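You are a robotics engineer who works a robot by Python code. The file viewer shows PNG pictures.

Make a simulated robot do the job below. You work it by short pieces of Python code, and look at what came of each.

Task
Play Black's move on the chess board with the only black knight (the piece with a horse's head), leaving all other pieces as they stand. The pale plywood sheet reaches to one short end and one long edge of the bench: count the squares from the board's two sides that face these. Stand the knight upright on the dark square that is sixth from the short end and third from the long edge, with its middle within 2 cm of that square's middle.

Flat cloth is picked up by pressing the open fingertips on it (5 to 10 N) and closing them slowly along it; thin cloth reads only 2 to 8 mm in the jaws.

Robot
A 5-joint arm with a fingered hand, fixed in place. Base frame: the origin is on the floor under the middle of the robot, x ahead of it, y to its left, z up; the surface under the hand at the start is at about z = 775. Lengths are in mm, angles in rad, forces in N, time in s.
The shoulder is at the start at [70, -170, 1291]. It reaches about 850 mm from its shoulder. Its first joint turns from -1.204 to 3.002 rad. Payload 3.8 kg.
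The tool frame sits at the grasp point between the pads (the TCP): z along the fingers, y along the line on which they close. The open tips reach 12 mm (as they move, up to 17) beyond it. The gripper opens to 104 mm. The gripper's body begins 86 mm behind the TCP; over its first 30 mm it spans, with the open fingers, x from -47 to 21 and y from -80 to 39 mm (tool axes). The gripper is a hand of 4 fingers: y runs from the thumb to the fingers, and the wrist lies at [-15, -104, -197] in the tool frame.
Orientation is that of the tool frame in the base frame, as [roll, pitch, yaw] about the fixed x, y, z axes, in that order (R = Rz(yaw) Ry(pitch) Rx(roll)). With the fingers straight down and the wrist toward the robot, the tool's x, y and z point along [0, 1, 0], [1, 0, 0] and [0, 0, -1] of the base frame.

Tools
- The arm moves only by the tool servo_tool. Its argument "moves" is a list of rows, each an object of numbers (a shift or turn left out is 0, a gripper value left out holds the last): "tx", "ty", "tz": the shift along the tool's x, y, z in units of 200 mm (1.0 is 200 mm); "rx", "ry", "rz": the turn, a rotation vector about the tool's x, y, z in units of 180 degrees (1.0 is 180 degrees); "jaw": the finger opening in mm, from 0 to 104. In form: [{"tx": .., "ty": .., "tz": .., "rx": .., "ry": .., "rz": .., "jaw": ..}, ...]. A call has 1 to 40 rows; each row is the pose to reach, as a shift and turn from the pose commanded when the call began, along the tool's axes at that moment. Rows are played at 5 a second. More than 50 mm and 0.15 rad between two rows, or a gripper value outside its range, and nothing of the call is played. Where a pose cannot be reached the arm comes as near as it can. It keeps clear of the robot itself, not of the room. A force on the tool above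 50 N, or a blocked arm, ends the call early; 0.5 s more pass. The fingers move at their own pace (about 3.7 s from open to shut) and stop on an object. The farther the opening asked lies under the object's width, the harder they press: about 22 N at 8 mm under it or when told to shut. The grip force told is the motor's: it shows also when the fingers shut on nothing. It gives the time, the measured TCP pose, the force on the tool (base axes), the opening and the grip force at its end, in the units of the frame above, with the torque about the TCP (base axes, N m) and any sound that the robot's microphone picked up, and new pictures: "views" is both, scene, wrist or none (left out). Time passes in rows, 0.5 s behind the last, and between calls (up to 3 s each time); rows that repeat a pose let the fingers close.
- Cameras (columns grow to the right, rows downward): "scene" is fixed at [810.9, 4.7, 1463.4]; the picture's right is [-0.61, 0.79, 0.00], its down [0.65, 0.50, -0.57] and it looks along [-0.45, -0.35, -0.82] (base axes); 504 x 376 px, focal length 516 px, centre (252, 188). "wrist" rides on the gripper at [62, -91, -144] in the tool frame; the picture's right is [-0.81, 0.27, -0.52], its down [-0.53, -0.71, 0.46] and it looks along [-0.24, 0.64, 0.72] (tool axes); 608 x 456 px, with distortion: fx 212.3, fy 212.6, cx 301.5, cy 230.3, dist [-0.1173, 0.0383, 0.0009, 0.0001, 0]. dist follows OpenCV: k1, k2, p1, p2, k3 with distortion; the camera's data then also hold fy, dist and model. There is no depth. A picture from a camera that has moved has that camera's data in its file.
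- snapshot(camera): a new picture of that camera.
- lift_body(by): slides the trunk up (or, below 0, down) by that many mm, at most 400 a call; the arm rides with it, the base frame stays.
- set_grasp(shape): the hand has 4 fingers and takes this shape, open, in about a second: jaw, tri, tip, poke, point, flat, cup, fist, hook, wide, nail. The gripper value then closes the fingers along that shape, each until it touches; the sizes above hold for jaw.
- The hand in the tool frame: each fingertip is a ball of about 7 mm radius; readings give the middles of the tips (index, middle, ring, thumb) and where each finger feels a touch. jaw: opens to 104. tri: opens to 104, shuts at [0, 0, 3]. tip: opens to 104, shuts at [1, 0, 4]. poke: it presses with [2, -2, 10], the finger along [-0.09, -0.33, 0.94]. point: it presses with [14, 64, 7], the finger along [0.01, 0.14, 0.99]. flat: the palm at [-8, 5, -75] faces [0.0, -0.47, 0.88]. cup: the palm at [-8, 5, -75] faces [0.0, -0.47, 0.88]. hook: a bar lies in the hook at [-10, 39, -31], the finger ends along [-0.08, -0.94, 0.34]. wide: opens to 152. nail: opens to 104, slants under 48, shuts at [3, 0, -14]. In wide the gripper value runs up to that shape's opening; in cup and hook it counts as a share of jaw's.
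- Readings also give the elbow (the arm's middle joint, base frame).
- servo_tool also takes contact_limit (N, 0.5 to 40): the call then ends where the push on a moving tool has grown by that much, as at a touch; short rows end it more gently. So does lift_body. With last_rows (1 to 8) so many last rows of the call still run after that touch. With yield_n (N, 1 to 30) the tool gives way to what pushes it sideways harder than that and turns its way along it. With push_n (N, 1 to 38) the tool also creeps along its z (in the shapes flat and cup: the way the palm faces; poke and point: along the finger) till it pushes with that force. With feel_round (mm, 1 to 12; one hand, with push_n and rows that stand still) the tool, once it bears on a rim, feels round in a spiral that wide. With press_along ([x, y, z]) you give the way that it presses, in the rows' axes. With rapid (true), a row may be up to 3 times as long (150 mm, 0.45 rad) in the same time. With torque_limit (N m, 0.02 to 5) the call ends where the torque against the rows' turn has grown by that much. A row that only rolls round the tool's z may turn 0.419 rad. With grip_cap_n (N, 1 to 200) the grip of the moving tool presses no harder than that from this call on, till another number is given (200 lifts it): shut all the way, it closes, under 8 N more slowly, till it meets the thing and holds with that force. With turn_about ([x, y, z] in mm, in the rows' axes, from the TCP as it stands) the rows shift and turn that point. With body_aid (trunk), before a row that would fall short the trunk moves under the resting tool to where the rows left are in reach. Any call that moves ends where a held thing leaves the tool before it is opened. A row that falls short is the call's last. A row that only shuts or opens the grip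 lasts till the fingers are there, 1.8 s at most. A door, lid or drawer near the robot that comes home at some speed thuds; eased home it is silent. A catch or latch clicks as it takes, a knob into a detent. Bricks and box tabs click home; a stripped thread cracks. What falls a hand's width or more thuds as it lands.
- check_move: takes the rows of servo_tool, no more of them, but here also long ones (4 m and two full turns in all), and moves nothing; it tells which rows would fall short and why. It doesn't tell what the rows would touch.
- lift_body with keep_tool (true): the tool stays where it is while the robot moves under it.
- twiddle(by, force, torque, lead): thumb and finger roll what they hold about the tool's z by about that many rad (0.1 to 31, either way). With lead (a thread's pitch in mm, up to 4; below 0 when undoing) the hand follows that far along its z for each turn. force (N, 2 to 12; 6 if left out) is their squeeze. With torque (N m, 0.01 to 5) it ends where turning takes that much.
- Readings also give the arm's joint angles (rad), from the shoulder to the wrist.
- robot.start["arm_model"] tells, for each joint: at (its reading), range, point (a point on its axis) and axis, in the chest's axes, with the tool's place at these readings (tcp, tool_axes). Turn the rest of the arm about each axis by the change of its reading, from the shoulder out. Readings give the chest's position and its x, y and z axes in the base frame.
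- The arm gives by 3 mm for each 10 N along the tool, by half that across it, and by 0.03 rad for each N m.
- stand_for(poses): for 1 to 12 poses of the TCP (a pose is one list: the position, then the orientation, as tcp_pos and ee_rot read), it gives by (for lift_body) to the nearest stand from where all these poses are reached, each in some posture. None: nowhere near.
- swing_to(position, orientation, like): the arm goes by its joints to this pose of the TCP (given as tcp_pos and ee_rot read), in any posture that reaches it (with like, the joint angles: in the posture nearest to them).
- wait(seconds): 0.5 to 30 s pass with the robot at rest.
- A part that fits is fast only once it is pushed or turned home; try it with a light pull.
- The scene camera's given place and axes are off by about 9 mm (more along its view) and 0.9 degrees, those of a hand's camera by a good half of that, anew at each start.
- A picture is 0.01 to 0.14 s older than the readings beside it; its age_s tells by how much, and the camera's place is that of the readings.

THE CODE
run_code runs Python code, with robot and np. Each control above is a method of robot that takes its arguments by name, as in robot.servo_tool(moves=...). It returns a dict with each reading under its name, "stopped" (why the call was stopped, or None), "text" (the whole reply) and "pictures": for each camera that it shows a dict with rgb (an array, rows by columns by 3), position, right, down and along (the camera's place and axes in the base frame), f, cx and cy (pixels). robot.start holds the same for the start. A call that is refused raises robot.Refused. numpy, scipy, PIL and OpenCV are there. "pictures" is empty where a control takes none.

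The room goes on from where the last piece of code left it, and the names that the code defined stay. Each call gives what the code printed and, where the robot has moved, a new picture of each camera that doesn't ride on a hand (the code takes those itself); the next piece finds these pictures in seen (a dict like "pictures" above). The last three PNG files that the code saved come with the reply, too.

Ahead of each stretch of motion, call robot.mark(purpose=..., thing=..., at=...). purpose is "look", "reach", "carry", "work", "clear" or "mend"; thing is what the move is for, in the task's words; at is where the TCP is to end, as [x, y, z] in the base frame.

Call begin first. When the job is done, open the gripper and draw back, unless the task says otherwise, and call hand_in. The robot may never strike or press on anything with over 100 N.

Request:
begin()

```text
The code runs in /workdir/runs/start0.
t: 0.0
tcp_pos: [412.0, -281.3, 953.2]
ee_rot: [-3.141, 0.001, 1.571]
wrist_force: [-0.1, -0.4, 0.3]
torque: [0.01, 0.02, 0.01]
width: 103.9
gripper_force: 0.0
shape: jaw
fingertips: [[5.9, 57.5, 2.4], [-11.3, 59.4, 3.9], [-28.5, 58.9, 0.2], [0.3, -59.1, 1.8]]
joint angles: [-0.925, 2.269, 0.0, 2.335, 0.0, -0.766, 2.269]
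elbow: [259.9, -431.2, 1400.7]
trunk travel left (down, up): [-743.0, 197.0]
chest position: [-0.4, -1.7, 1291.5]
chest axes: [[1.0, -0.0002, 0.0], [0.0002, 1.0, 0.0002], [0.0, -0.0002, 1.0]]
at 0 s; pictures: scene
```

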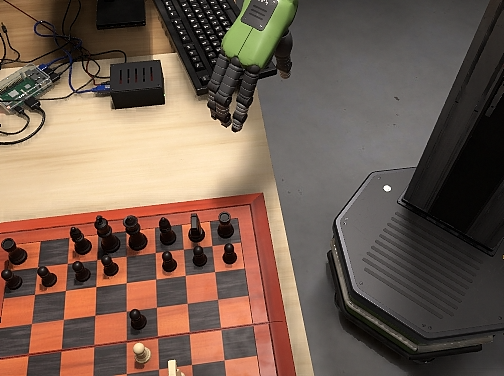

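```python
from PIL import Image
import cv2, json
print({k:v for k,v in robot.start.items() if k not in('pictures','text')})
s=robot.snapshot(camera='scene'); w=robot.snapshot(camera='wrist')
print(w['text'])
S=s['pictures']['scene']; W=w['pictures']['wrist']
print({k:v for k,v in S.items() if k!='rgb'});print({k:v for k,v in W.items() if k!='rgb'})
Image.fromarray(S['rgb']).resize((1512,1128),Image.LANCZOS).save('s0.png')
Image.fromarray(W['rgb']).resize((1520,1140),Image.LANCZOS).save('w0.png')
```

```text
{'stopped': None, 't': 0.0, 'tcp_pos': [412.0, -281.3, 953.2], 'ee_rot': [-3.141, 0.001, 1.571], 'wrist_force': [-0.1, -0.4, 0.3], 'torque': [0.01, 0.02, 0.01], 'width': 103.9, 'gripper_force': 0.0, 'shape': 'jaw', 'fingertips': [[5.9, 57.5, 2.4], [-11.3, 59.4, 3.9], [-28.5, 58.9, 0.2], [0.3, -59.1, 1.8]], 'joint angles': [-0.925, 2.269, 0.0, 2.335, 0.0, -0.766, 2.269], 'elbow': [259.9, -431.2, 1400.7], 'trunk travel left (down, up)': [-743.0, 197.0], 'chest position': [-0.4, -1.7, 1291.5], 'chest axes': [[1.0, -0.0002, 0.0], [0.0002, 1.0, 0.0002], [0.0, -0.0002, 1.0]], 'arm_model': {'at': [-0.9252, 2.26806, 0.0, 2.33612, 0.0, -0.7655, 2.26823], 'range': [[-1.15192, 2.96706], [-0.40143, 2.56563], [0.0, 0.0], [0.03491, 2.51327], [0.0, 0.0], [-2.00713, 2.00713], [-3.00197, 3.00197]], 'point': [[69.9, -100.1, 0.1], [69.9, -169.3, 0.1], [122.2, -247.4, 39.5], [261.9, -429.5, 107.7], [292.4, -397.8, 23.0], [307.5, -295.4, -139.6], [340.6, -295.5, -183.6]], 'axis': [[0.0, -1.0, 0.0002], [-0.6018, 0.0002, 0.7987], [0.0, 0.0, 0.0], [0.6123, 0.6422, 0.4612], [0.0, 0.0, 0.0], [0.6123, 0.6422, 0.4612], [0.6018, -0.0003, -0.7986]], 'slides': [False, False, False, False, False, False, False], 'tcp': [412.0, -280.5, -336.9], 'tool_axes': [[0.0002, 1.0, -0.0002], [1.0, -0.0002, 0.0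], [0.0, -0.0002, -1.0]]}}
taken
{'position': array([ 810.9,    4.7, 1463.4]), 'right': array([-0.6074,  0.7944,  0.    ]), 'down': array([ 0.6536,  0.4998, -0.5683]), 'along': array([-0.4515, -0.3452, -0.8228]), 'f': 516.5, 'cx': 252.0, 'cy': 188.0, 'age_s': 0.098}
{'position': array([ 319.7, -218.8, 1095.8]), 'right': array([ 0.2744, -0.811 ,  0.5168]), 'down': array([-0.7139, -0.5319, -0.4555]), 'along': array([ 0.6443, -0.2439, -0.7249]), 'f': 212.3, 'cx': 301.5, 'cy': 230.3, 'fy': 212.6, 'dist': array([-1.173e-01,  3.830e-02,  9.000e-04,  1.000e-04,  0.000e+00]), 'model': 'radial', 'age_s': 0.1}
at 0 s; pictures: s0.png, w0.png
```

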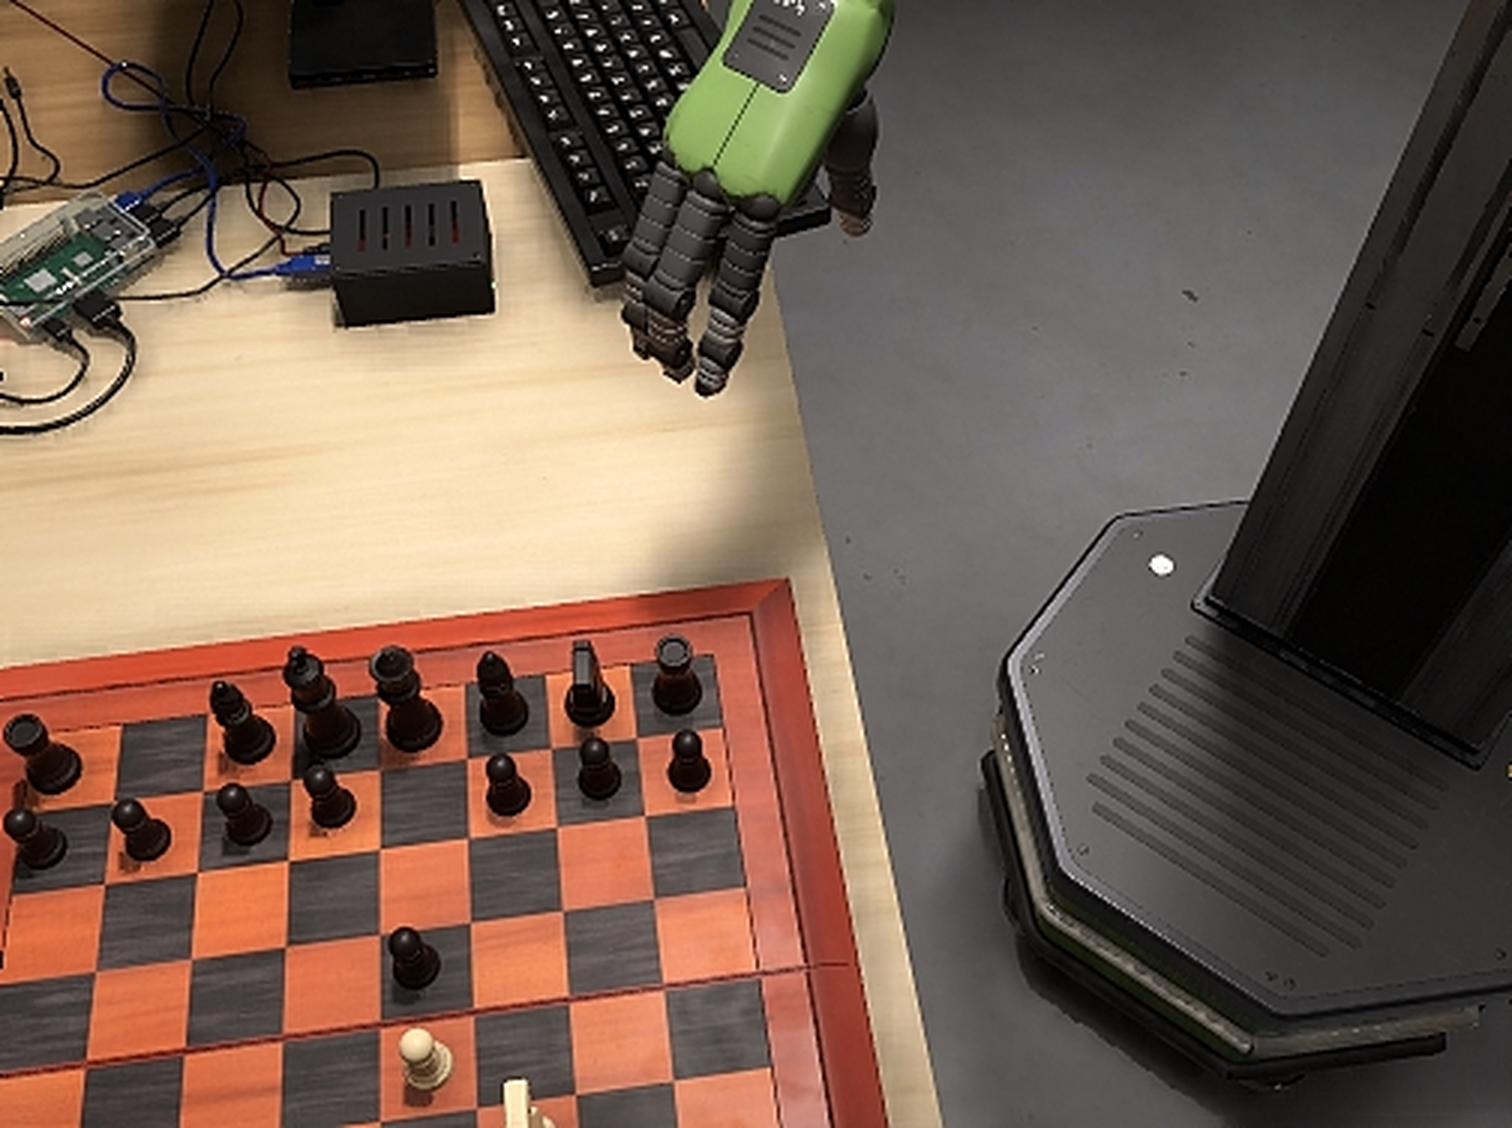

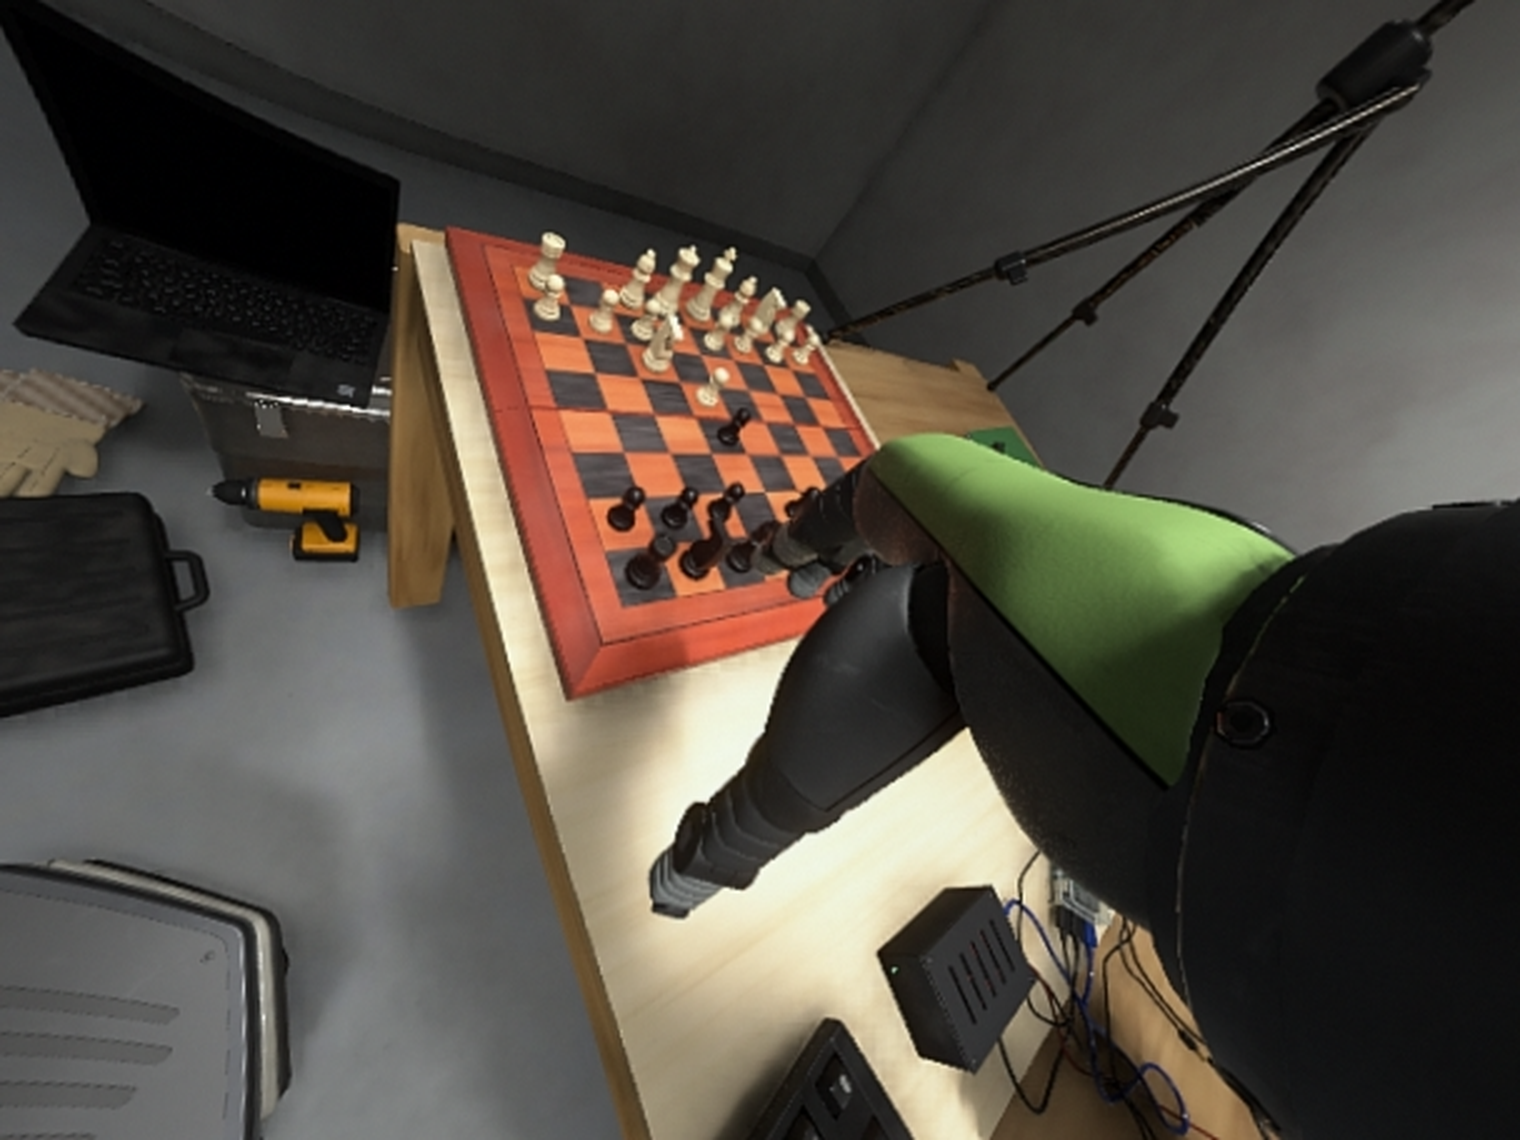

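```python
def ray(C,u,v):
    if 'dist' in C:
        K=np.array([[C['f'],0,C['cx']],[0,C['fy'],C['cy']],[0,0,1.]])
        p=cv2.undistortPointsIter(np.array([[[u,v]]],float),K,np.array(C['dist']),None,None,(3,100,1e-9))[0,0]
    else: p=[(u-C['cx'])/C['f'],(v-C['cy'])/C['f']]
    d=C['right']*p[0]+C['down']*p[1]+C['along']; return d/np.linalg.norm(d)
def onz(C,u,v,z):
    d=ray(C,u,v); return C['position']+d*(z-C['position'][2])/d[2]
def proj(C,P):
    P=np.atleast_2d(P)-C['position']
    x=P@C['right']/(P@C['along']); y=P@C['down']/(P@C['along'])
    if 'dist' in C:
        k1,k2,p1,p2,k3=C['dist']; r=x*x+y*y; f=1+k1*r+k2*r*r+k3*r**3
        x,y=x*f+2*p1*x*y+p2*(r+2*x*x), y*f+p1*(r+2*y*y)+2*p2*x*y
    return np.c_[C['cx']+C['f']*x, C['cy']+C.get('fy',C['f'])*y]
def crop(C,box,k,name,grid=10):
    im=Image.fromarray(C['rgb']).crop(box); im=im.resize((im.width*k,im.height*k),Image.BICUBIC); im.save(name); return im
def avg(cam,n=8):
    L=[robot.snapshot(camera=cam)['pictures'][cam] for i in range(n)]
    C=dict(L[-1]); C['rgb']=np.mean([l['rgb'] for l in L],0).round().astype(np.uint8); return C
S=avg('scene');W=avg('wrist')
for n,(u,v) in dict(benchcornerL=(398,225),benchcornerR=(972,365),plyL=(412,242),edge=(620,1130),plyfar=(1000,1120)).items(): print(n,onz(W,u/2.5,v/2.5,775))
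for n,(u,v) in dict(a=(0,0),b=(450,0),c=(530,160),d=(0,205)).items(): print(n,onz(S,u/3,v/3,775))
crop(S,(130,185,290,325),9,'s1.png'); crop(W,(200,160,350,290),9,'w1.png')
```

```text
benchcornerL [716.55990278  84.33672925 775.        ]
benchcornerR [1389.9902004  -594.92982685  775.        ]
plyL [708.52803097  64.95654852 775.        ]
edge [ 262.85281682 -363.72689315  775.        ]
plyfar [ 314.28651418 -631.83601115  775.        ]
a [  371.61184475 -1017.60718706   775.        ]
b [ 174.46294167 -759.76212844  775.        ]
c [ 266.69107672 -598.75143233  775.        ]
d [ 505.53086272 -840.53041017  775.        ]
at 0 s; pictures: s1.png, w1.png
```

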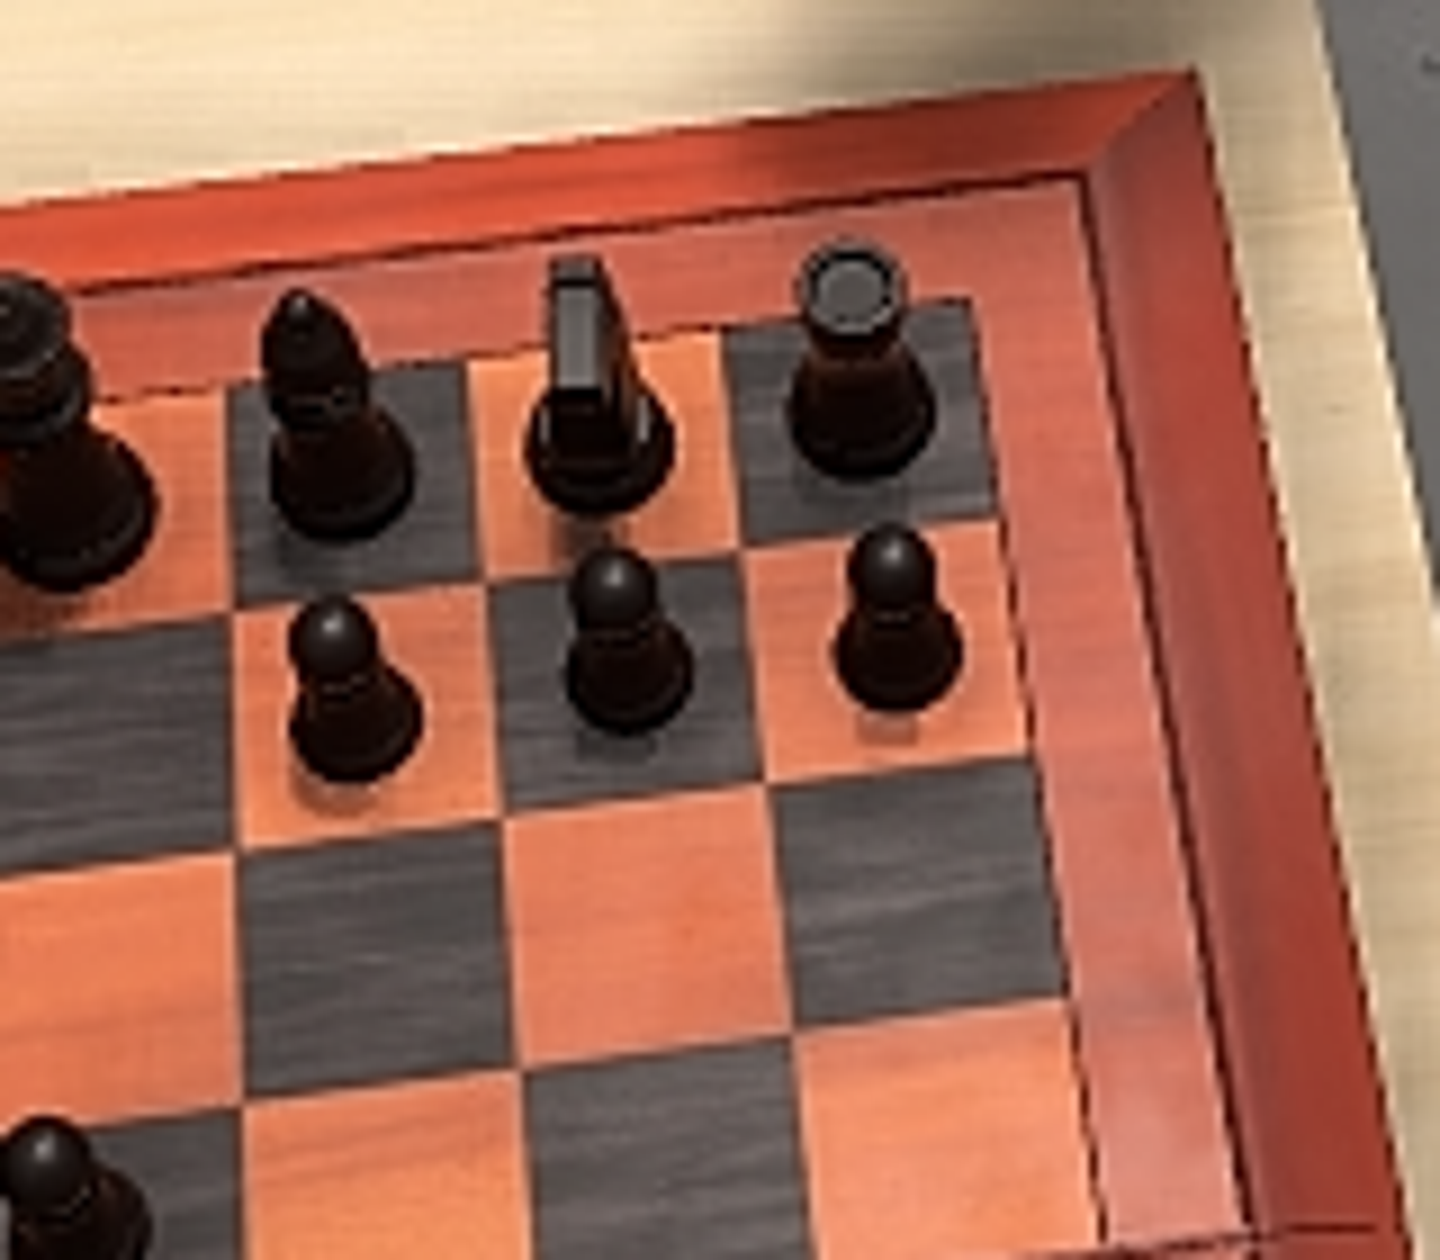

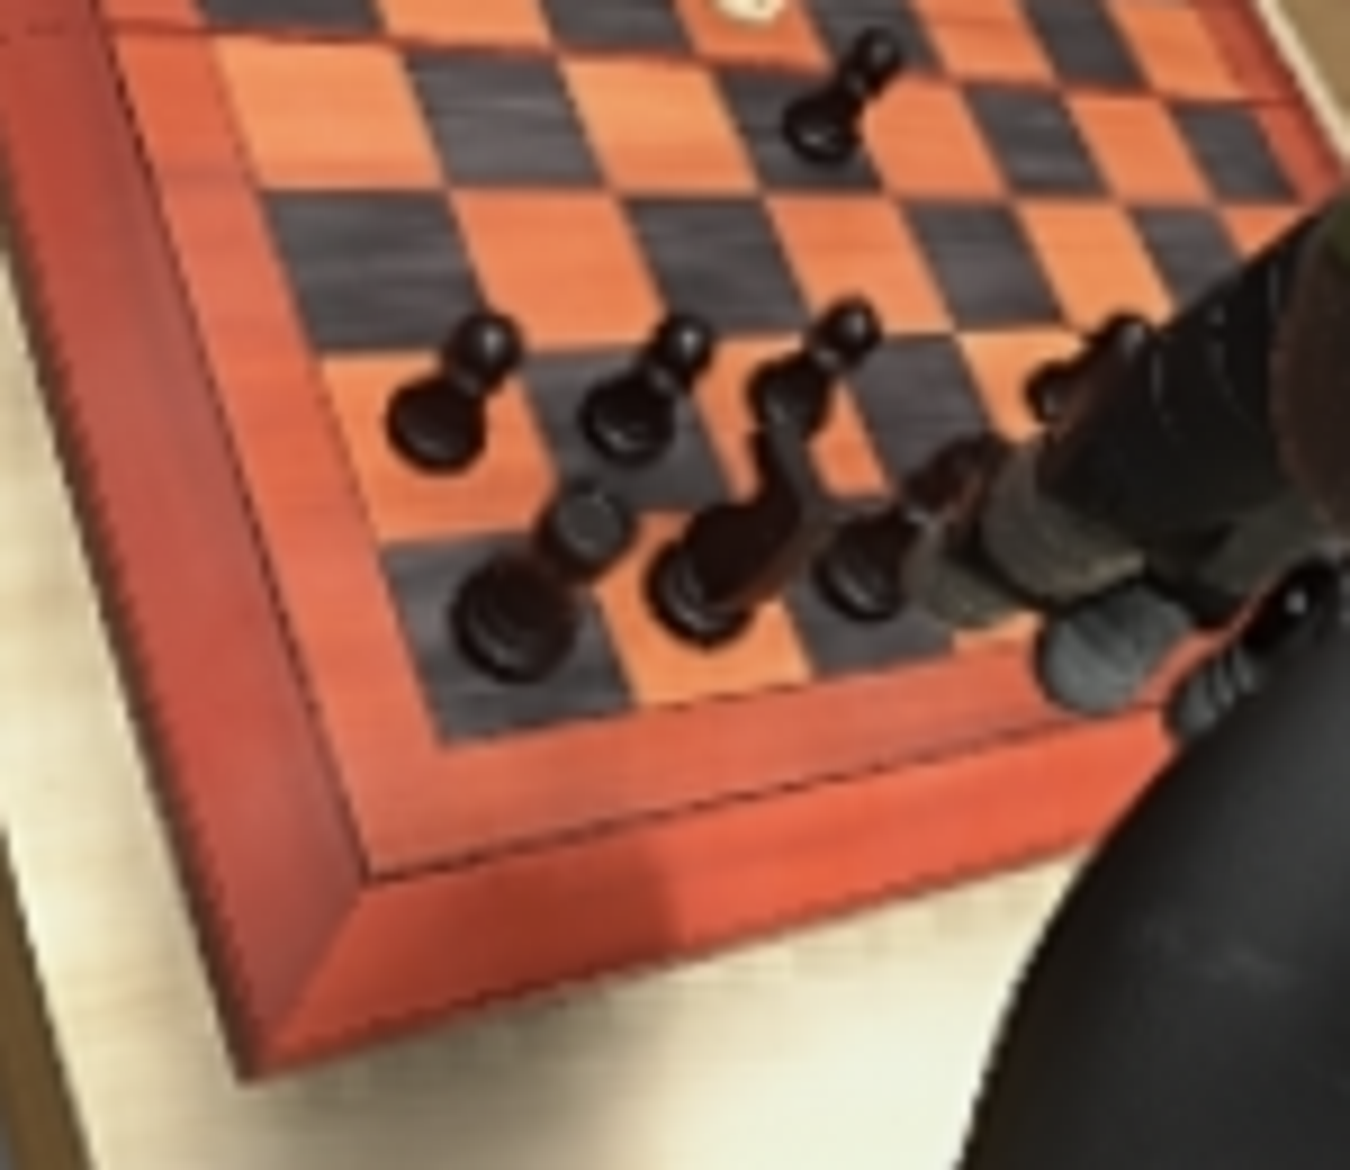

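```python
from scipy.optimize import least_squares
from scipy.spatial.transform import Rotation as Rot
sc={(1,1):(740,550),(2,1):(485,582),(3,1):(230,612),(1,2):(765,785),(2,2):(502,820),(3,2):(237,852),(1,3):(792,1035),(2,3):(520,1070),(3,3):(243,1105),(0,0):(970,297),(0,3):(1065,998)}
wc={(0,0):(445,748),(1,0):(640,708),(2,0):(812,680),(0,1):(380,545),(0,2):(320,355),(0,3):(260,190),(1,3):(447,190),(2,3):(612,192),(3,3):(762,193),(4,3):(893,197),(5,3):(1012,200),(4,2):(955,332),(6,3):(1120,203)}
def corners(C,init,box,k,win,cand):
    # homography in undistorted coords
    src=np.array(list(init.keys()),float); px=np.array(list(init.values()),float)/k+np.array(box)-.5
    return refine(C,src,px,win,cand)
def refine(C,src,px,win,cand):
    P=np.array([onz(C,*p,790)[:2] for p in px]); H,_=cv2.findHomography(src,P)
    g=(C['rgb'][...,0].astype(np.float32))
    for it in range(3):
        q=cv2.perspectiveTransform(np.array([cand],float),H)[0]; p0=proj(C,np.c_[q,np.full(len(q),790)])
        ok=(p0[:,0]>6)&(p0[:,1]>6)&(p0[:,0]<g.shape[1]-6)&(p0[:,1]<g.shape[0]-6)
        c=np.array(cand,float)[ok];p0=p0[ok]
        p1=cv2.cornerSubPix(g,p0.astype(np.float32).reshape(-1,1,2).copy(),(win,win),(-1,-1),(3,50,1e-3)).reshape(-1,2)
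        d=np.linalg.norm(p1-p0,axis=1); ok=(d<(2,1,.7)[it])&(d>1e-4)
        H,_=cv2.findHomography(c[ok],np.array([onz(C,*p,790)[:2] for p in p1[ok]]))
    return c[ok],p1[ok].astype(float)
cand=[(i,j) for i in range(1,8) for j in (1,2,3,5,6)]
cs,ps=corners(S,sc,(130,185),9,3,cand); cw,pw=corners(W,wc,(200,160),9,3,cand)
print(len(cs),len(cw),cw.tolist())
cw=np.r_[cw,[(0,0),(1,0),(2,0),(0,1),(0,2)]]; pw=np.r_[pw,np.array([wc[k] for k in [(0,0),(1,0),(2,0),(0,1),(0,2)]])/9+[199.5,159.5]]
def adj(C,d):
    C=dict(C); R=Rot.from_rotvec(d[3:6]).as_matrix()
    C['position']=C['position']+d[:3]
    for k in('right','down','along'):C[k]=R@C[k]
    return C
def B(b,ij,h=0):
    ij=np.atleast_2d(ij); ei=np.array([np.cos(b[3]),np.sin(b[3]),0]); ej=np.array([-ei[1],ei[0],0])
    return b[:3]+b[4]*(ij[:,:1]*ei+ij[:,1:2]*ej)+np.array([0,0,1.])*np.reshape(h,(-1,1))
def res(x):
    b=x[:5]
    return np.r_[((proj(adj(S,x[5:11]),B(b,cs))-ps)/.3).ravel(),((proj(adj(W,x[11:17]),B(b,cw))-pw)/.3).ravel(),x[5:8]/6,x[8:11]/.009,x[11:14]/3.3,x[14:17]/.005]
o=onz(S,237.3,217.5,790)
r=least_squares(res,np.r_[o,-.8,45,np.zeros(12)],loss='soft_l1',x_scale='jac')
np.set_printoptions(precision=3,suppress=True,linewidth=150)
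print(r.x, np.sqrt(np.diag(np.linalg.inv(r.jac.T@r.jac)))[:5]); print(np.std(r.fun[:2*len(cs)])*.3,np.std(r.fun[2*len(cs):-12])*.3)
b=r.x[:5];S1=adj(S,r.x[5:11]);W1=adj(W,r.x[11:17])
print(B(b,[(1.5,.5),(2.5,2.5)]))
```

```text
22 18 [[1.0, 3.0], [1.0, 5.0], [1.0, 6.0], [2.0, 3.0], [2.0, 5.0], [2.0, 6.0], [3.0, 3.0], [3.0, 5.0], [4.0, 2.0], [4.0, 3.0], [5.0, 3.0], [5.0, 5.0], [5.0, 6.0], [6.0, 3.0], [6.0, 5.0], [7.0, 3.0], [7.0, 5.0], [7.0, 6.0]]
[ 505.428 -247.985  794.452   -0.783   41.392   -1.715   11.157   -1.236   -0.      -0.006   -0.001    0.505   -1.827    0.369   -0.007   -0.002
   -0.002] [3.284 4.189 5.799 0.005 0.509]
0.16961940904443248 0.19651952522420438
[[ 564.043 -277.095  794.452]
 [ 651.769 -247.59   794.452]]
at 0 s; pictures: none, as the robot has not moved
```

```python
def toB(P,bb=None):
    bb=b if bb is None else bb
    ei=np.array([np.cos(bb[3]),np.sin(bb[3]),0]); ej=np.array([-ei[1],ei[0],0]); d=np.asarray(P)-bb[:3]
    return np.stack([d@ei,d@ej,d[...,2]],-1)
def tri(obs):
    A=np.zeros((3,3));y=np.zeros(3)
    for C,p in obs:
        d=ray(C,*p);M=np.eye(3)-np.outer(d,d);A+=M;y+=M@C['position']
    P=np.linalg.solve(A,y);return P,[np.round(proj(C,P)[0]-p,1) for C,p in obs]
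sp=lambda x,y:np.array([x/9+129.5,y/9+184.5]); wp=lambda x,y:np.array([x/9+199.5,y/9+159.5])
for n,a,c in [('rooktop',(850,288),(590,520)),('pawnA',(892,567),(487,350)),('pawnB',(615,590),(682,347)),('pawnC',(334,638),(848,330)),('bishtop',(297,300),(985,447)),('knbase',(600,443),(702,590)),('rookbase',(861,405),(515,620)),('nose',(582,388),(785,425))]:
    P,e=tri([(S1,sp(*a)),(W1,wp(*c))]);print(n,P,toB(P),e)
for h in (40,45,50,55,60):
    print(h,[toB(onz(S1,*sp(*p),b[2]+h))[:2] for p in [(548,260),(598,256),(550,288),(600,286),(555,390),(610,386)]])
print(robot.start['arm_model'])
```

```text
rooktop [ 533.214 -247.092  836.518] [19.072 20.227 42.067] [array([0.4, 0.2]), array([0.3, 0.1])]
pawnA [ 563.183 -215.664  824.943] [18.157 63.645 30.492] [array([0.1, 0. ]), array([ 0., -0.])]
pawnB [ 592.155 -246.752  825.379] [60.621 62.034 30.927] [array([0.1, 0. ]), array([0.1, 0. ])]
pawnC [ 624.365 -275.409  825.531] [103.667  64.43   31.079] [array([0.1, 0.1]), array([0.1, 0. ])]
bishtop [ 592.399 -306.513  850.171] [102.938  19.834  55.719] [array([0.9, 0.6]), array([0.8, 0.2])]
knbase [ 564.307 -277.075  799.065] [62.26  20.896  4.613] [array([0.1, 0. ]), array([0.1, 0. ])]
rookbase [ 533.145 -247.481  799.395] [19.297 19.903  4.944] [array([0.2, 0.1]), array([0.1, 0. ])]
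nose [ 574.176 -268.299  840.951] [63.068 34.078 46.499] [array([-0.5, -0.4]), array([-0.5, -0.1])]
40 [array([66.325,  6.842]), array([58.423,  7.195]), array([66.37 , 12.063]), array([58.527, 12.785]), array([66.882, 30.686]), array([58.353, 31.152])]
45 [array([66.03 ,  9.984]), array([58.191, 10.334]), array([66.075, 15.163]), array([58.294, 15.879]), array([66.583, 33.638]), array([58.122, 34.1  ])]
50 [array([65.735, 13.126]), array([57.959, 13.473]), array([65.779, 18.264]), array([58.061, 18.974]), array([66.283, 36.59 ]), array([57.89 , 37.048])]
55 [array([65.44 , 16.268]), array([57.727, 16.612]), array([65.484, 21.364]), array([57.829, 22.068]), array([65.984, 39.542]), array([57.659, 39.996])]
60 [array([65.146, 19.41 ]), array([57.495, 19.751]), array([65.189, 24.464]), array([57.596, 25.163]), array([65.685, 42.494]), array([57.428, 42.945])]
{'at': [-0.9252, 2.26806, 0.0, 2.33612, 0.0, -0.7655, 2.26823], 'range': [[-1.15192, 2.96706], [-0.40143, 2.56563], [0.0, 0.0], [0.03491, 2.51327], [0.0, 0.0], [-2.00713, 2.00713], [-3.00197, 3.00197]], 'point': [[69.9, -100.1, 0.1], [69.9, -169.3, 0.1], [122.2, -247.4, 39.5], [261.9, -429.5, 107.7], [292.4, -397.8, 23.0], [307.5, -295.4, -139.6], [340.6, -295.5, -183.6]], 'axis': [[0.0, -1.0, 0.0002], [-0.6018, 0.0002, 0.7987], [0.0, 0.0, 0.0], [0.6123, 0.6422, 0.4612], [0.0, 0.0, 0.0], [0.6123, 0.6422, 0.4612], [0.6018, -0.0003, -0.7986]], 'slides': [False, False, False, False, False, False, False], 'tcp': [412.0, -280.5, -336.9], 'tool_axes': [[0.0002, 1.0, -0.0002], [1.0, -0.0002, 0.0], [0.0, -0.0002, -1.0]]}
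at 0 s; pictures: none, as the robot has not moved
```

```python
crop(W,(240,95,330,165),14,'w2.png')
def gam(C,g=.5):
    C=dict(C);C['rgb']=(255*(C['rgb']/255.)**g).astype(np.uint8);return C
crop(gam(S),(155,200,240,275),16,'s2.png');crop(gam(W),(245,190,315,245),18,'w3.png')
```

```text
at 0 s; pictures: w2.png, s2.png, w3.png
```

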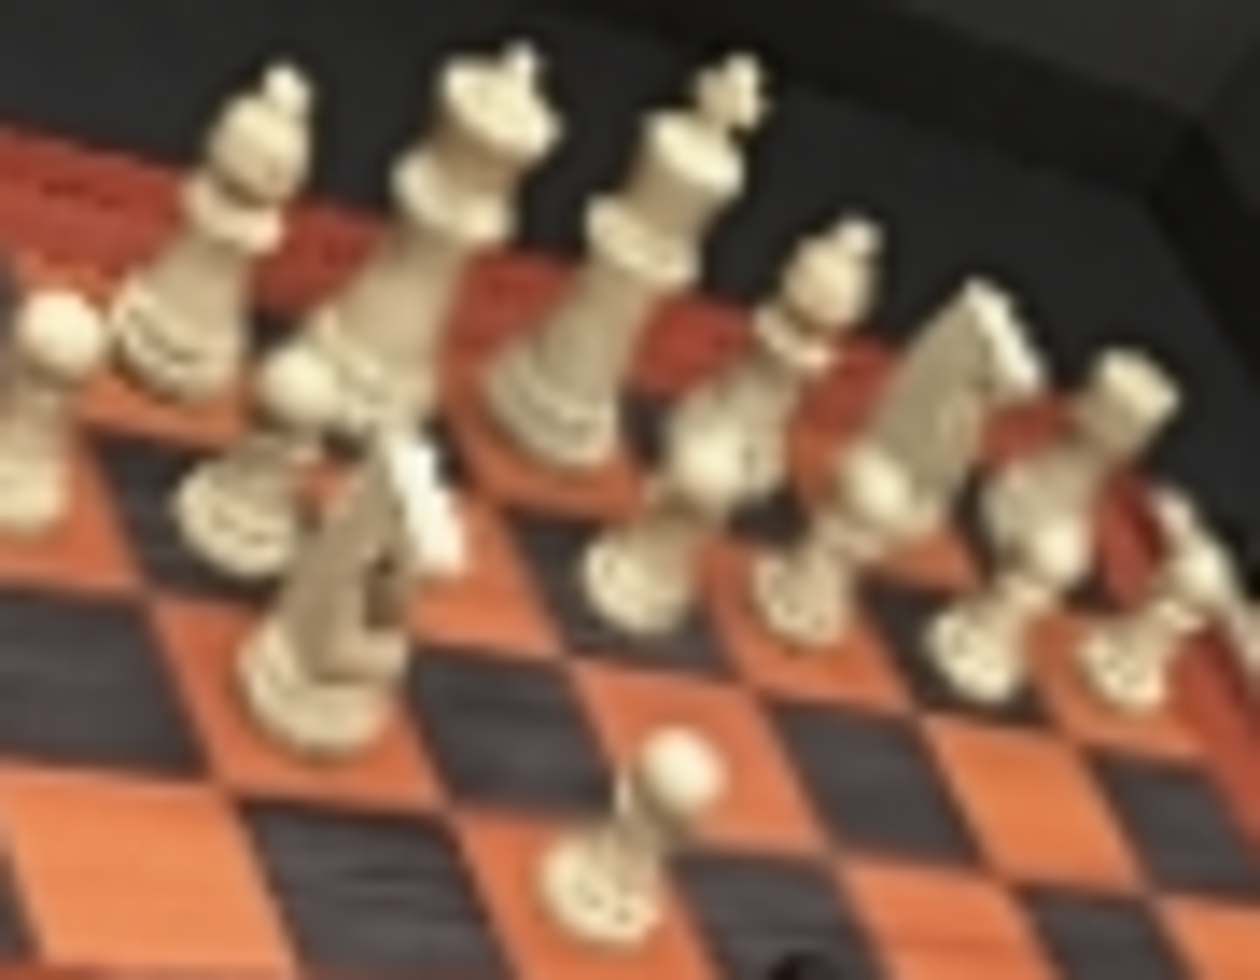

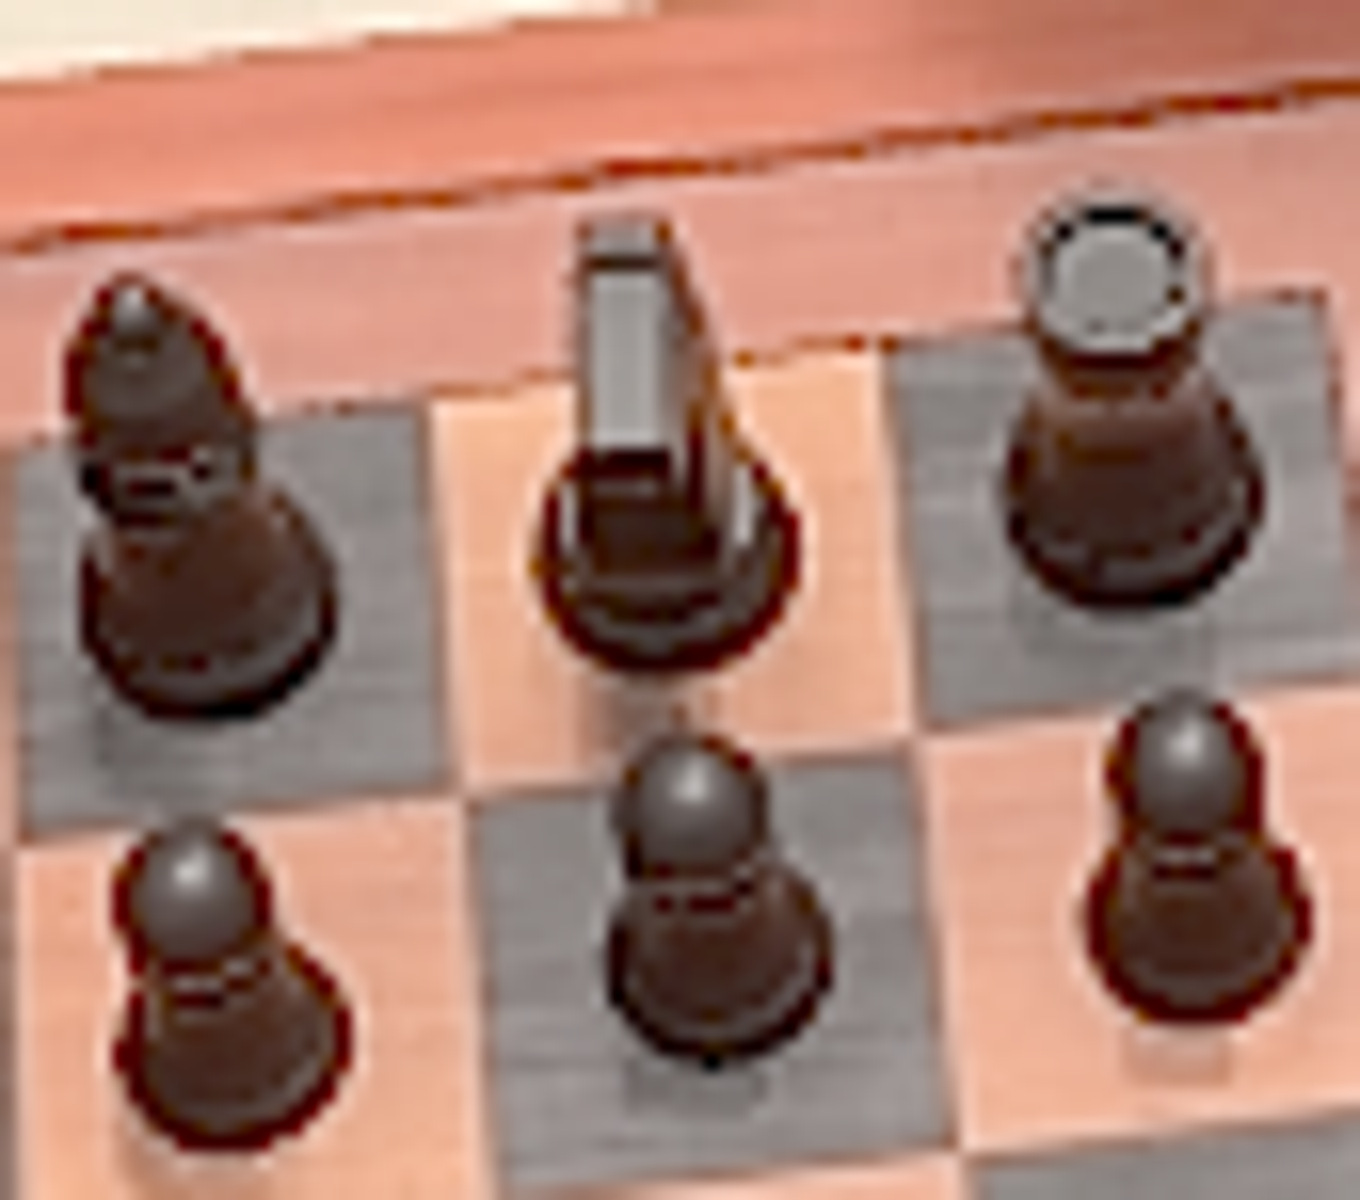

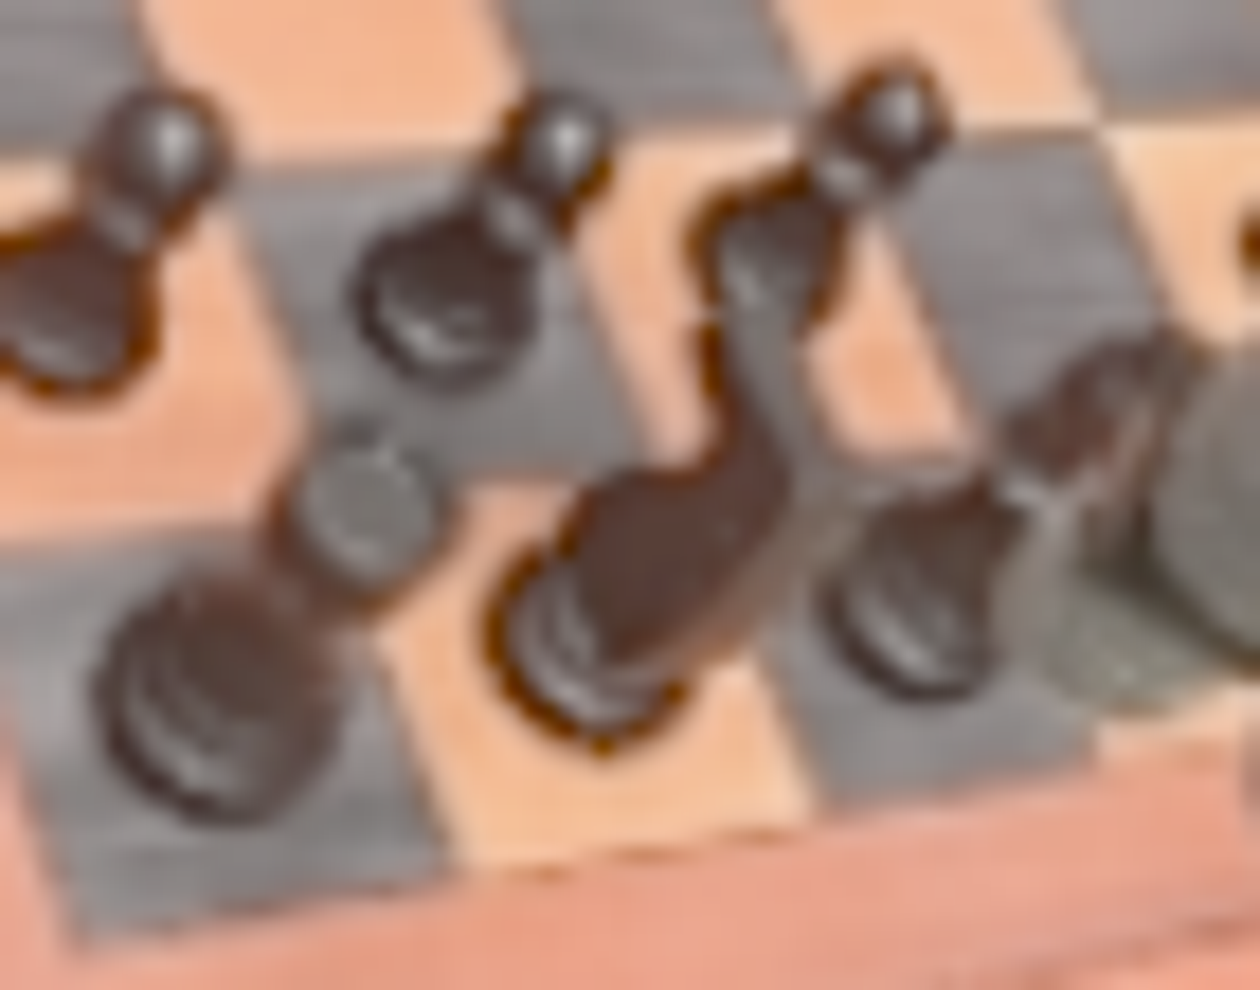

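```python
am=robot.start['arm_model']; q0=np.array(am['at']); act=[0,1,3,5,6]
def fk(q,zc,full=False):
    R=np.eye(3);t=np.zeros(3);pts=[]
    for k in range(7):
        p=np.array(am['point'][k]);pts.append(R@p+t+[-.4,-1.7,zc])
        if k not in act: continue
        a=np.array(am['axis'][k]);a=a/np.linalg.norm(a);Rk=Rot.from_rotvec(a*(q[k]-q0[k])).as_matrix()
        t=t+R@(p-Rk@p);R=R@Rk
    P=R@np.array(am['tcp'])+t+[-.4,-1.7,zc];Rt=R@np.array(am['tool_axes']).T
    return (P,Rt,pts) if full else (P,Rt)
lo=np.array(am['range'])[act,0];hi=np.array(am['range'])[act,1]
def full(x):
    q=np.zeros(7);q[act]=x[:5];return q
def ik6(P,R):
    def f(x):
        p,r=fk(full(x),x[5]);return np.r_[p-P,300*Rot.from_matrix(r@R.T).as_rotvec()]
    r=least_squares(f,np.r_[q0[act],1291.5],bounds=(np.r_[lo,550],np.r_[hi,1488]),x_scale=[1,1,1,1,1,300]);return r.x,np.linalg.norm(r.fun)
R0=np.array([[0,1,0],[1,0,0],[0,0,-1.]]).T
def Rt(yaw,tx=0,ty=0): return Rot.from_euler('z',yaw,degrees=True).as_matrix()@R0@Rot.from_euler('x',tx,degrees=True).as_matrix()@Rot.from_euler('y',ty,degrees=True).as_matrix()
Pk=B(b,(1.5,.5),42)[0];Pt=B(b,(2.5,2.5),42)[0]
for yaw in(-45,-35,-25,0,20,45):
  for ty in (-30,-20,-10,0,10,20,30):
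    print(yaw,ty,*ik6(Pk,Rt(yaw,0,ty)),'|',*ik6(Pt,Rt(yaw,0,ty)))
```

```text
-45 -30 [  -1.152    2.566    1.897   -0.654    2.898 1211.301] 233.514958039742 | [  -1.152    2.566    1.701   -0.445    2.934 1199.705] 264.56885195046135
-45 -20 [  -1.152    2.566    1.882   -0.614    3.002 1212.006] 193.30208739938377 | [  -1.138    2.566    1.702   -0.422    3.002 1194.099] 228.8175341097728
-45 -10 [  -1.152    2.56     1.891   -0.636    3.002 1211.489] 157.41159434432092 | [  -1.058    2.566    1.75    -0.421    3.002 1163.527] 197.2585253689059
-45 0 [  -1.089    2.503    1.951   -0.662    3.002 1192.396] 130.69603399551266 | [  -0.975    2.566    1.794   -0.415    3.002 1130.148] 171.91927981153643
-45 10 [  -0.951    2.405    2.044   -0.669    3.002 1149.917] 108.27634033804355 | [  -0.868    2.533    1.857   -0.416    3.002 1090.955] 155.27167860838463
-45 20 [  -0.82     2.297    2.114   -0.661    3.002 1110.627] 88.534291495468 | [  -0.728    2.418    1.952   -0.433    3.002 1049.009] 143.46650778124808
-45 30 [  -0.696    2.182    2.165   -0.644    3.002 1073.766] 71.27769205450878 | [  -0.601    2.289    2.027   -0.443    3.002 1013.212] 134.12817231087385
-35 -30 [  -1.152    2.566    1.934   -0.752    2.74  1207.393] 203.2660532038756 | [  -1.128    2.566    1.753   -0.539    2.767 1189.206] 240.01782546484262
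-35 -20 [  -1.152    2.566    1.902   -0.669    2.869 1210.843] 165.26323146276786 | [  -1.078    2.566    1.75    -0.454    2.88  1171.854] 206.0095453935439
-35 -10 [  -1.152    2.566    1.884   -0.619    2.984 1211.98 ] 127.33152417318969 | [  -1.016    2.566    1.76    -0.388    2.981 1148.033] 172.12483219776237
-35 0 [  -1.098    2.566    1.909   -0.596    3.002 1192.919] 94.25821734818936 | [  -0.931    2.566    1.789   -0.345    3.002 1113.761] 140.77138457526098
-35 10 [  -0.964    2.506    1.982   -0.566    3.002 1149.047] 72.2451146599542 | [  -0.837    2.566    1.816   -0.303    3.002 1074.908] 118.61989200341128
-35 20 [  -0.814    2.394    2.05    -0.523    3.002 1102.403] 55.414322575042405 | [  -0.716    2.511    1.867   -0.271    3.002 1031.186] 109.97598388183754
-35 30 [  -0.677    2.272    2.093   -0.472    3.002 1060.252] 42.30178812129749 | [ -0.581   2.379   1.941  -0.262   3.002 992.282] 106.97519871674392
-25 -30 [  -1.152    2.566    1.958   -0.81     2.6   1204.542] 172.9507851618228 | [  -1.05     2.566    1.818   -0.585    2.6   1159.289] 214.7543497325988
-25 -20 [  -1.152    2.566    1.915   -0.703    2.73  1210.383] 138.41628790251247 | [  -1.002    2.566    1.799   -0.467    2.721 1143.912] 183.25064590370678
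-25 -10 [  -1.112    2.566    1.906   -0.615    2.837 1199.258] 104.0739323394361 | [  -0.941    2.566    1.791   -0.363    2.831 1120.165] 151.5332056084018
-25 0 [  -1.04     2.566    1.92    -0.537    2.932 1174.332] 69.86730843472729 | [  -0.865    2.566    1.79    -0.269    2.935 1088.261] 120.48809751939237
-25 10 [  -0.948    2.566    1.942   -0.465    3.002 1140.076] 36.933132788286485 | [  -0.772    2.566    1.794   -0.181    3.002 1047.219] 91.83789959647628
-25 20 [  -0.788    2.482    1.988   -0.372    3.002 1086.159] 21.840972688085504 | [  -0.672    2.566    1.796   -0.099    3.002 1001.667] 78.13557235107129
-25 30 [  -0.631    2.353    2.012   -0.267    3.002 1033.773] 14.577242622053431 | [ -0.543   2.461   1.848  -0.061   3.002 960.879] 83.44511920162527
0 -30 [  -1.004    2.566    2.052   -0.802    2.246 1153.036] 104.16194463866556 | [  -0.837    2.566    1.918   -0.528    2.237 1079.791] 152.8817054895132
0 -20 [  -0.962    2.566    2.005   -0.626    2.362 1147.501] 78.64671371728504 | [  -0.795    2.566    1.865   -0.35     2.365 1066.798] 130.22636683295636
0 -10 [  -0.903    2.566    1.963   -0.45     2.47  1130.256] 51.96208079995783 | [  -0.737    2.566    1.814   -0.174    2.486 1041.769] 107.6788031821583
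0 0 [  -0.821    2.566    1.922   -0.264    2.575 1099.082] 25.086038808414788 | [  -0.662    2.566    1.764    0.003    2.606 1004.745] 87.24727146835154
0 10 [  -0.701    2.564    1.87    -0.042    2.686 1045.186] 3.3994890109818814e-11 | [ -0.575   2.566   1.713   0.176   2.729 957.375] 72.58273944688537
0 20 [ -0.525   2.476   1.801   0.228   2.743 966.46 ] 1.2491442461375606e-13 | [ -0.484   2.566   1.666   0.328   2.855 905.785] 69.41285699037024
0 30 [ -0.328   2.448   1.675   0.541   2.892 855.011] 8.49214226093351 | [ -0.4     2.566   1.633   0.441   2.986 857.634] 80.85863562488886
20 -30 [  -0.807    2.566    2.101   -0.632    1.976 1089.97 ] 55.25011399864338 | [  -0.65     2.566    1.932   -0.333    1.986 1009.588] 111.20167960014777
20 -20 [  -0.773    2.566    2.024   -0.41     2.089 1084.432] 37.974742607706276 | [ -0.621   2.566   1.855  -0.129   2.112 997.828] 98.46690194546416
20 -10 [  -0.713    2.566    1.939   -0.163    2.201 1060.921] 20.502690547689564 | [ -0.579   2.566   1.778   0.075   2.235 974.763] 88.24282986405224
20 0 [  -0.608    2.566    1.83     0.14     2.323 1006.808] 5.583980185959218 | [ -0.532   2.566   1.705   0.266   2.358 944.745] 83.90412725488302
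20 10 [ -0.425   2.566   1.65    0.561   2.477 893.331] 7.132422288551203 | [ -0.486   2.566   1.643   0.429   2.479 913.899] 88.97579053869768
20 20 [ -0.385   2.474   1.635   0.66    2.53  882.936] 30.689580208249613 | [ -0.444   2.566   1.597   0.557   2.598 885.9  ] 104.27509409874853
20 30 [ -0.359   2.351   1.657   0.702   2.563 890.149] 52.464443901744936 | [ -0.4     2.536   1.589   0.636   2.697 867.194] 127.41044643201624
45 -30 [ -0.521   2.566   2.047  -0.186   1.684 988.68 ] 8.804295775043435 | [ -0.433   2.566   1.87    0.035   1.708 919.91 ] 83.2761614381435
45 -20 [ -0.488   2.566   1.914   0.108   1.797 968.226] 6.672586578329171 | [ -0.447   2.566   1.787   0.214   1.815 921.546] 87.33844241277235
45 -10 [ -0.428   2.566   1.759   0.437   1.919 922.243] 12.62876026714199 | [ -0.457   2.566   1.709   0.383   1.919 918.865] 96.10176730917792
45 0 [ -0.408   2.558   1.647   0.669   2.024 894.81 ] 30.83237274547577 | [ -0.467   2.566   1.64    0.536   2.018 914.284] 109.94273200297852
45 10 [ -0.431   2.492   1.618   0.769   2.069 908.404] 53.40837686665418 | [ -0.478   2.566   1.58    0.672   2.114 909.178] 128.48890736744409
45 20 [ -0.443   2.421   1.6     0.861   2.12  917.766] 76.74411663972539 | [ -0.489   2.566   1.528   0.794   2.205 904.11 ] 150.97776033086905
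45 30 [ -0.444   2.346   1.592   0.942   2.181 923.09 ] 100.31038365105651 | [ -0.474   2.493   1.543   0.859   2.262 909.137] 175.86342081471648
at 0 s; pictures: none, as the robot has not moved
```

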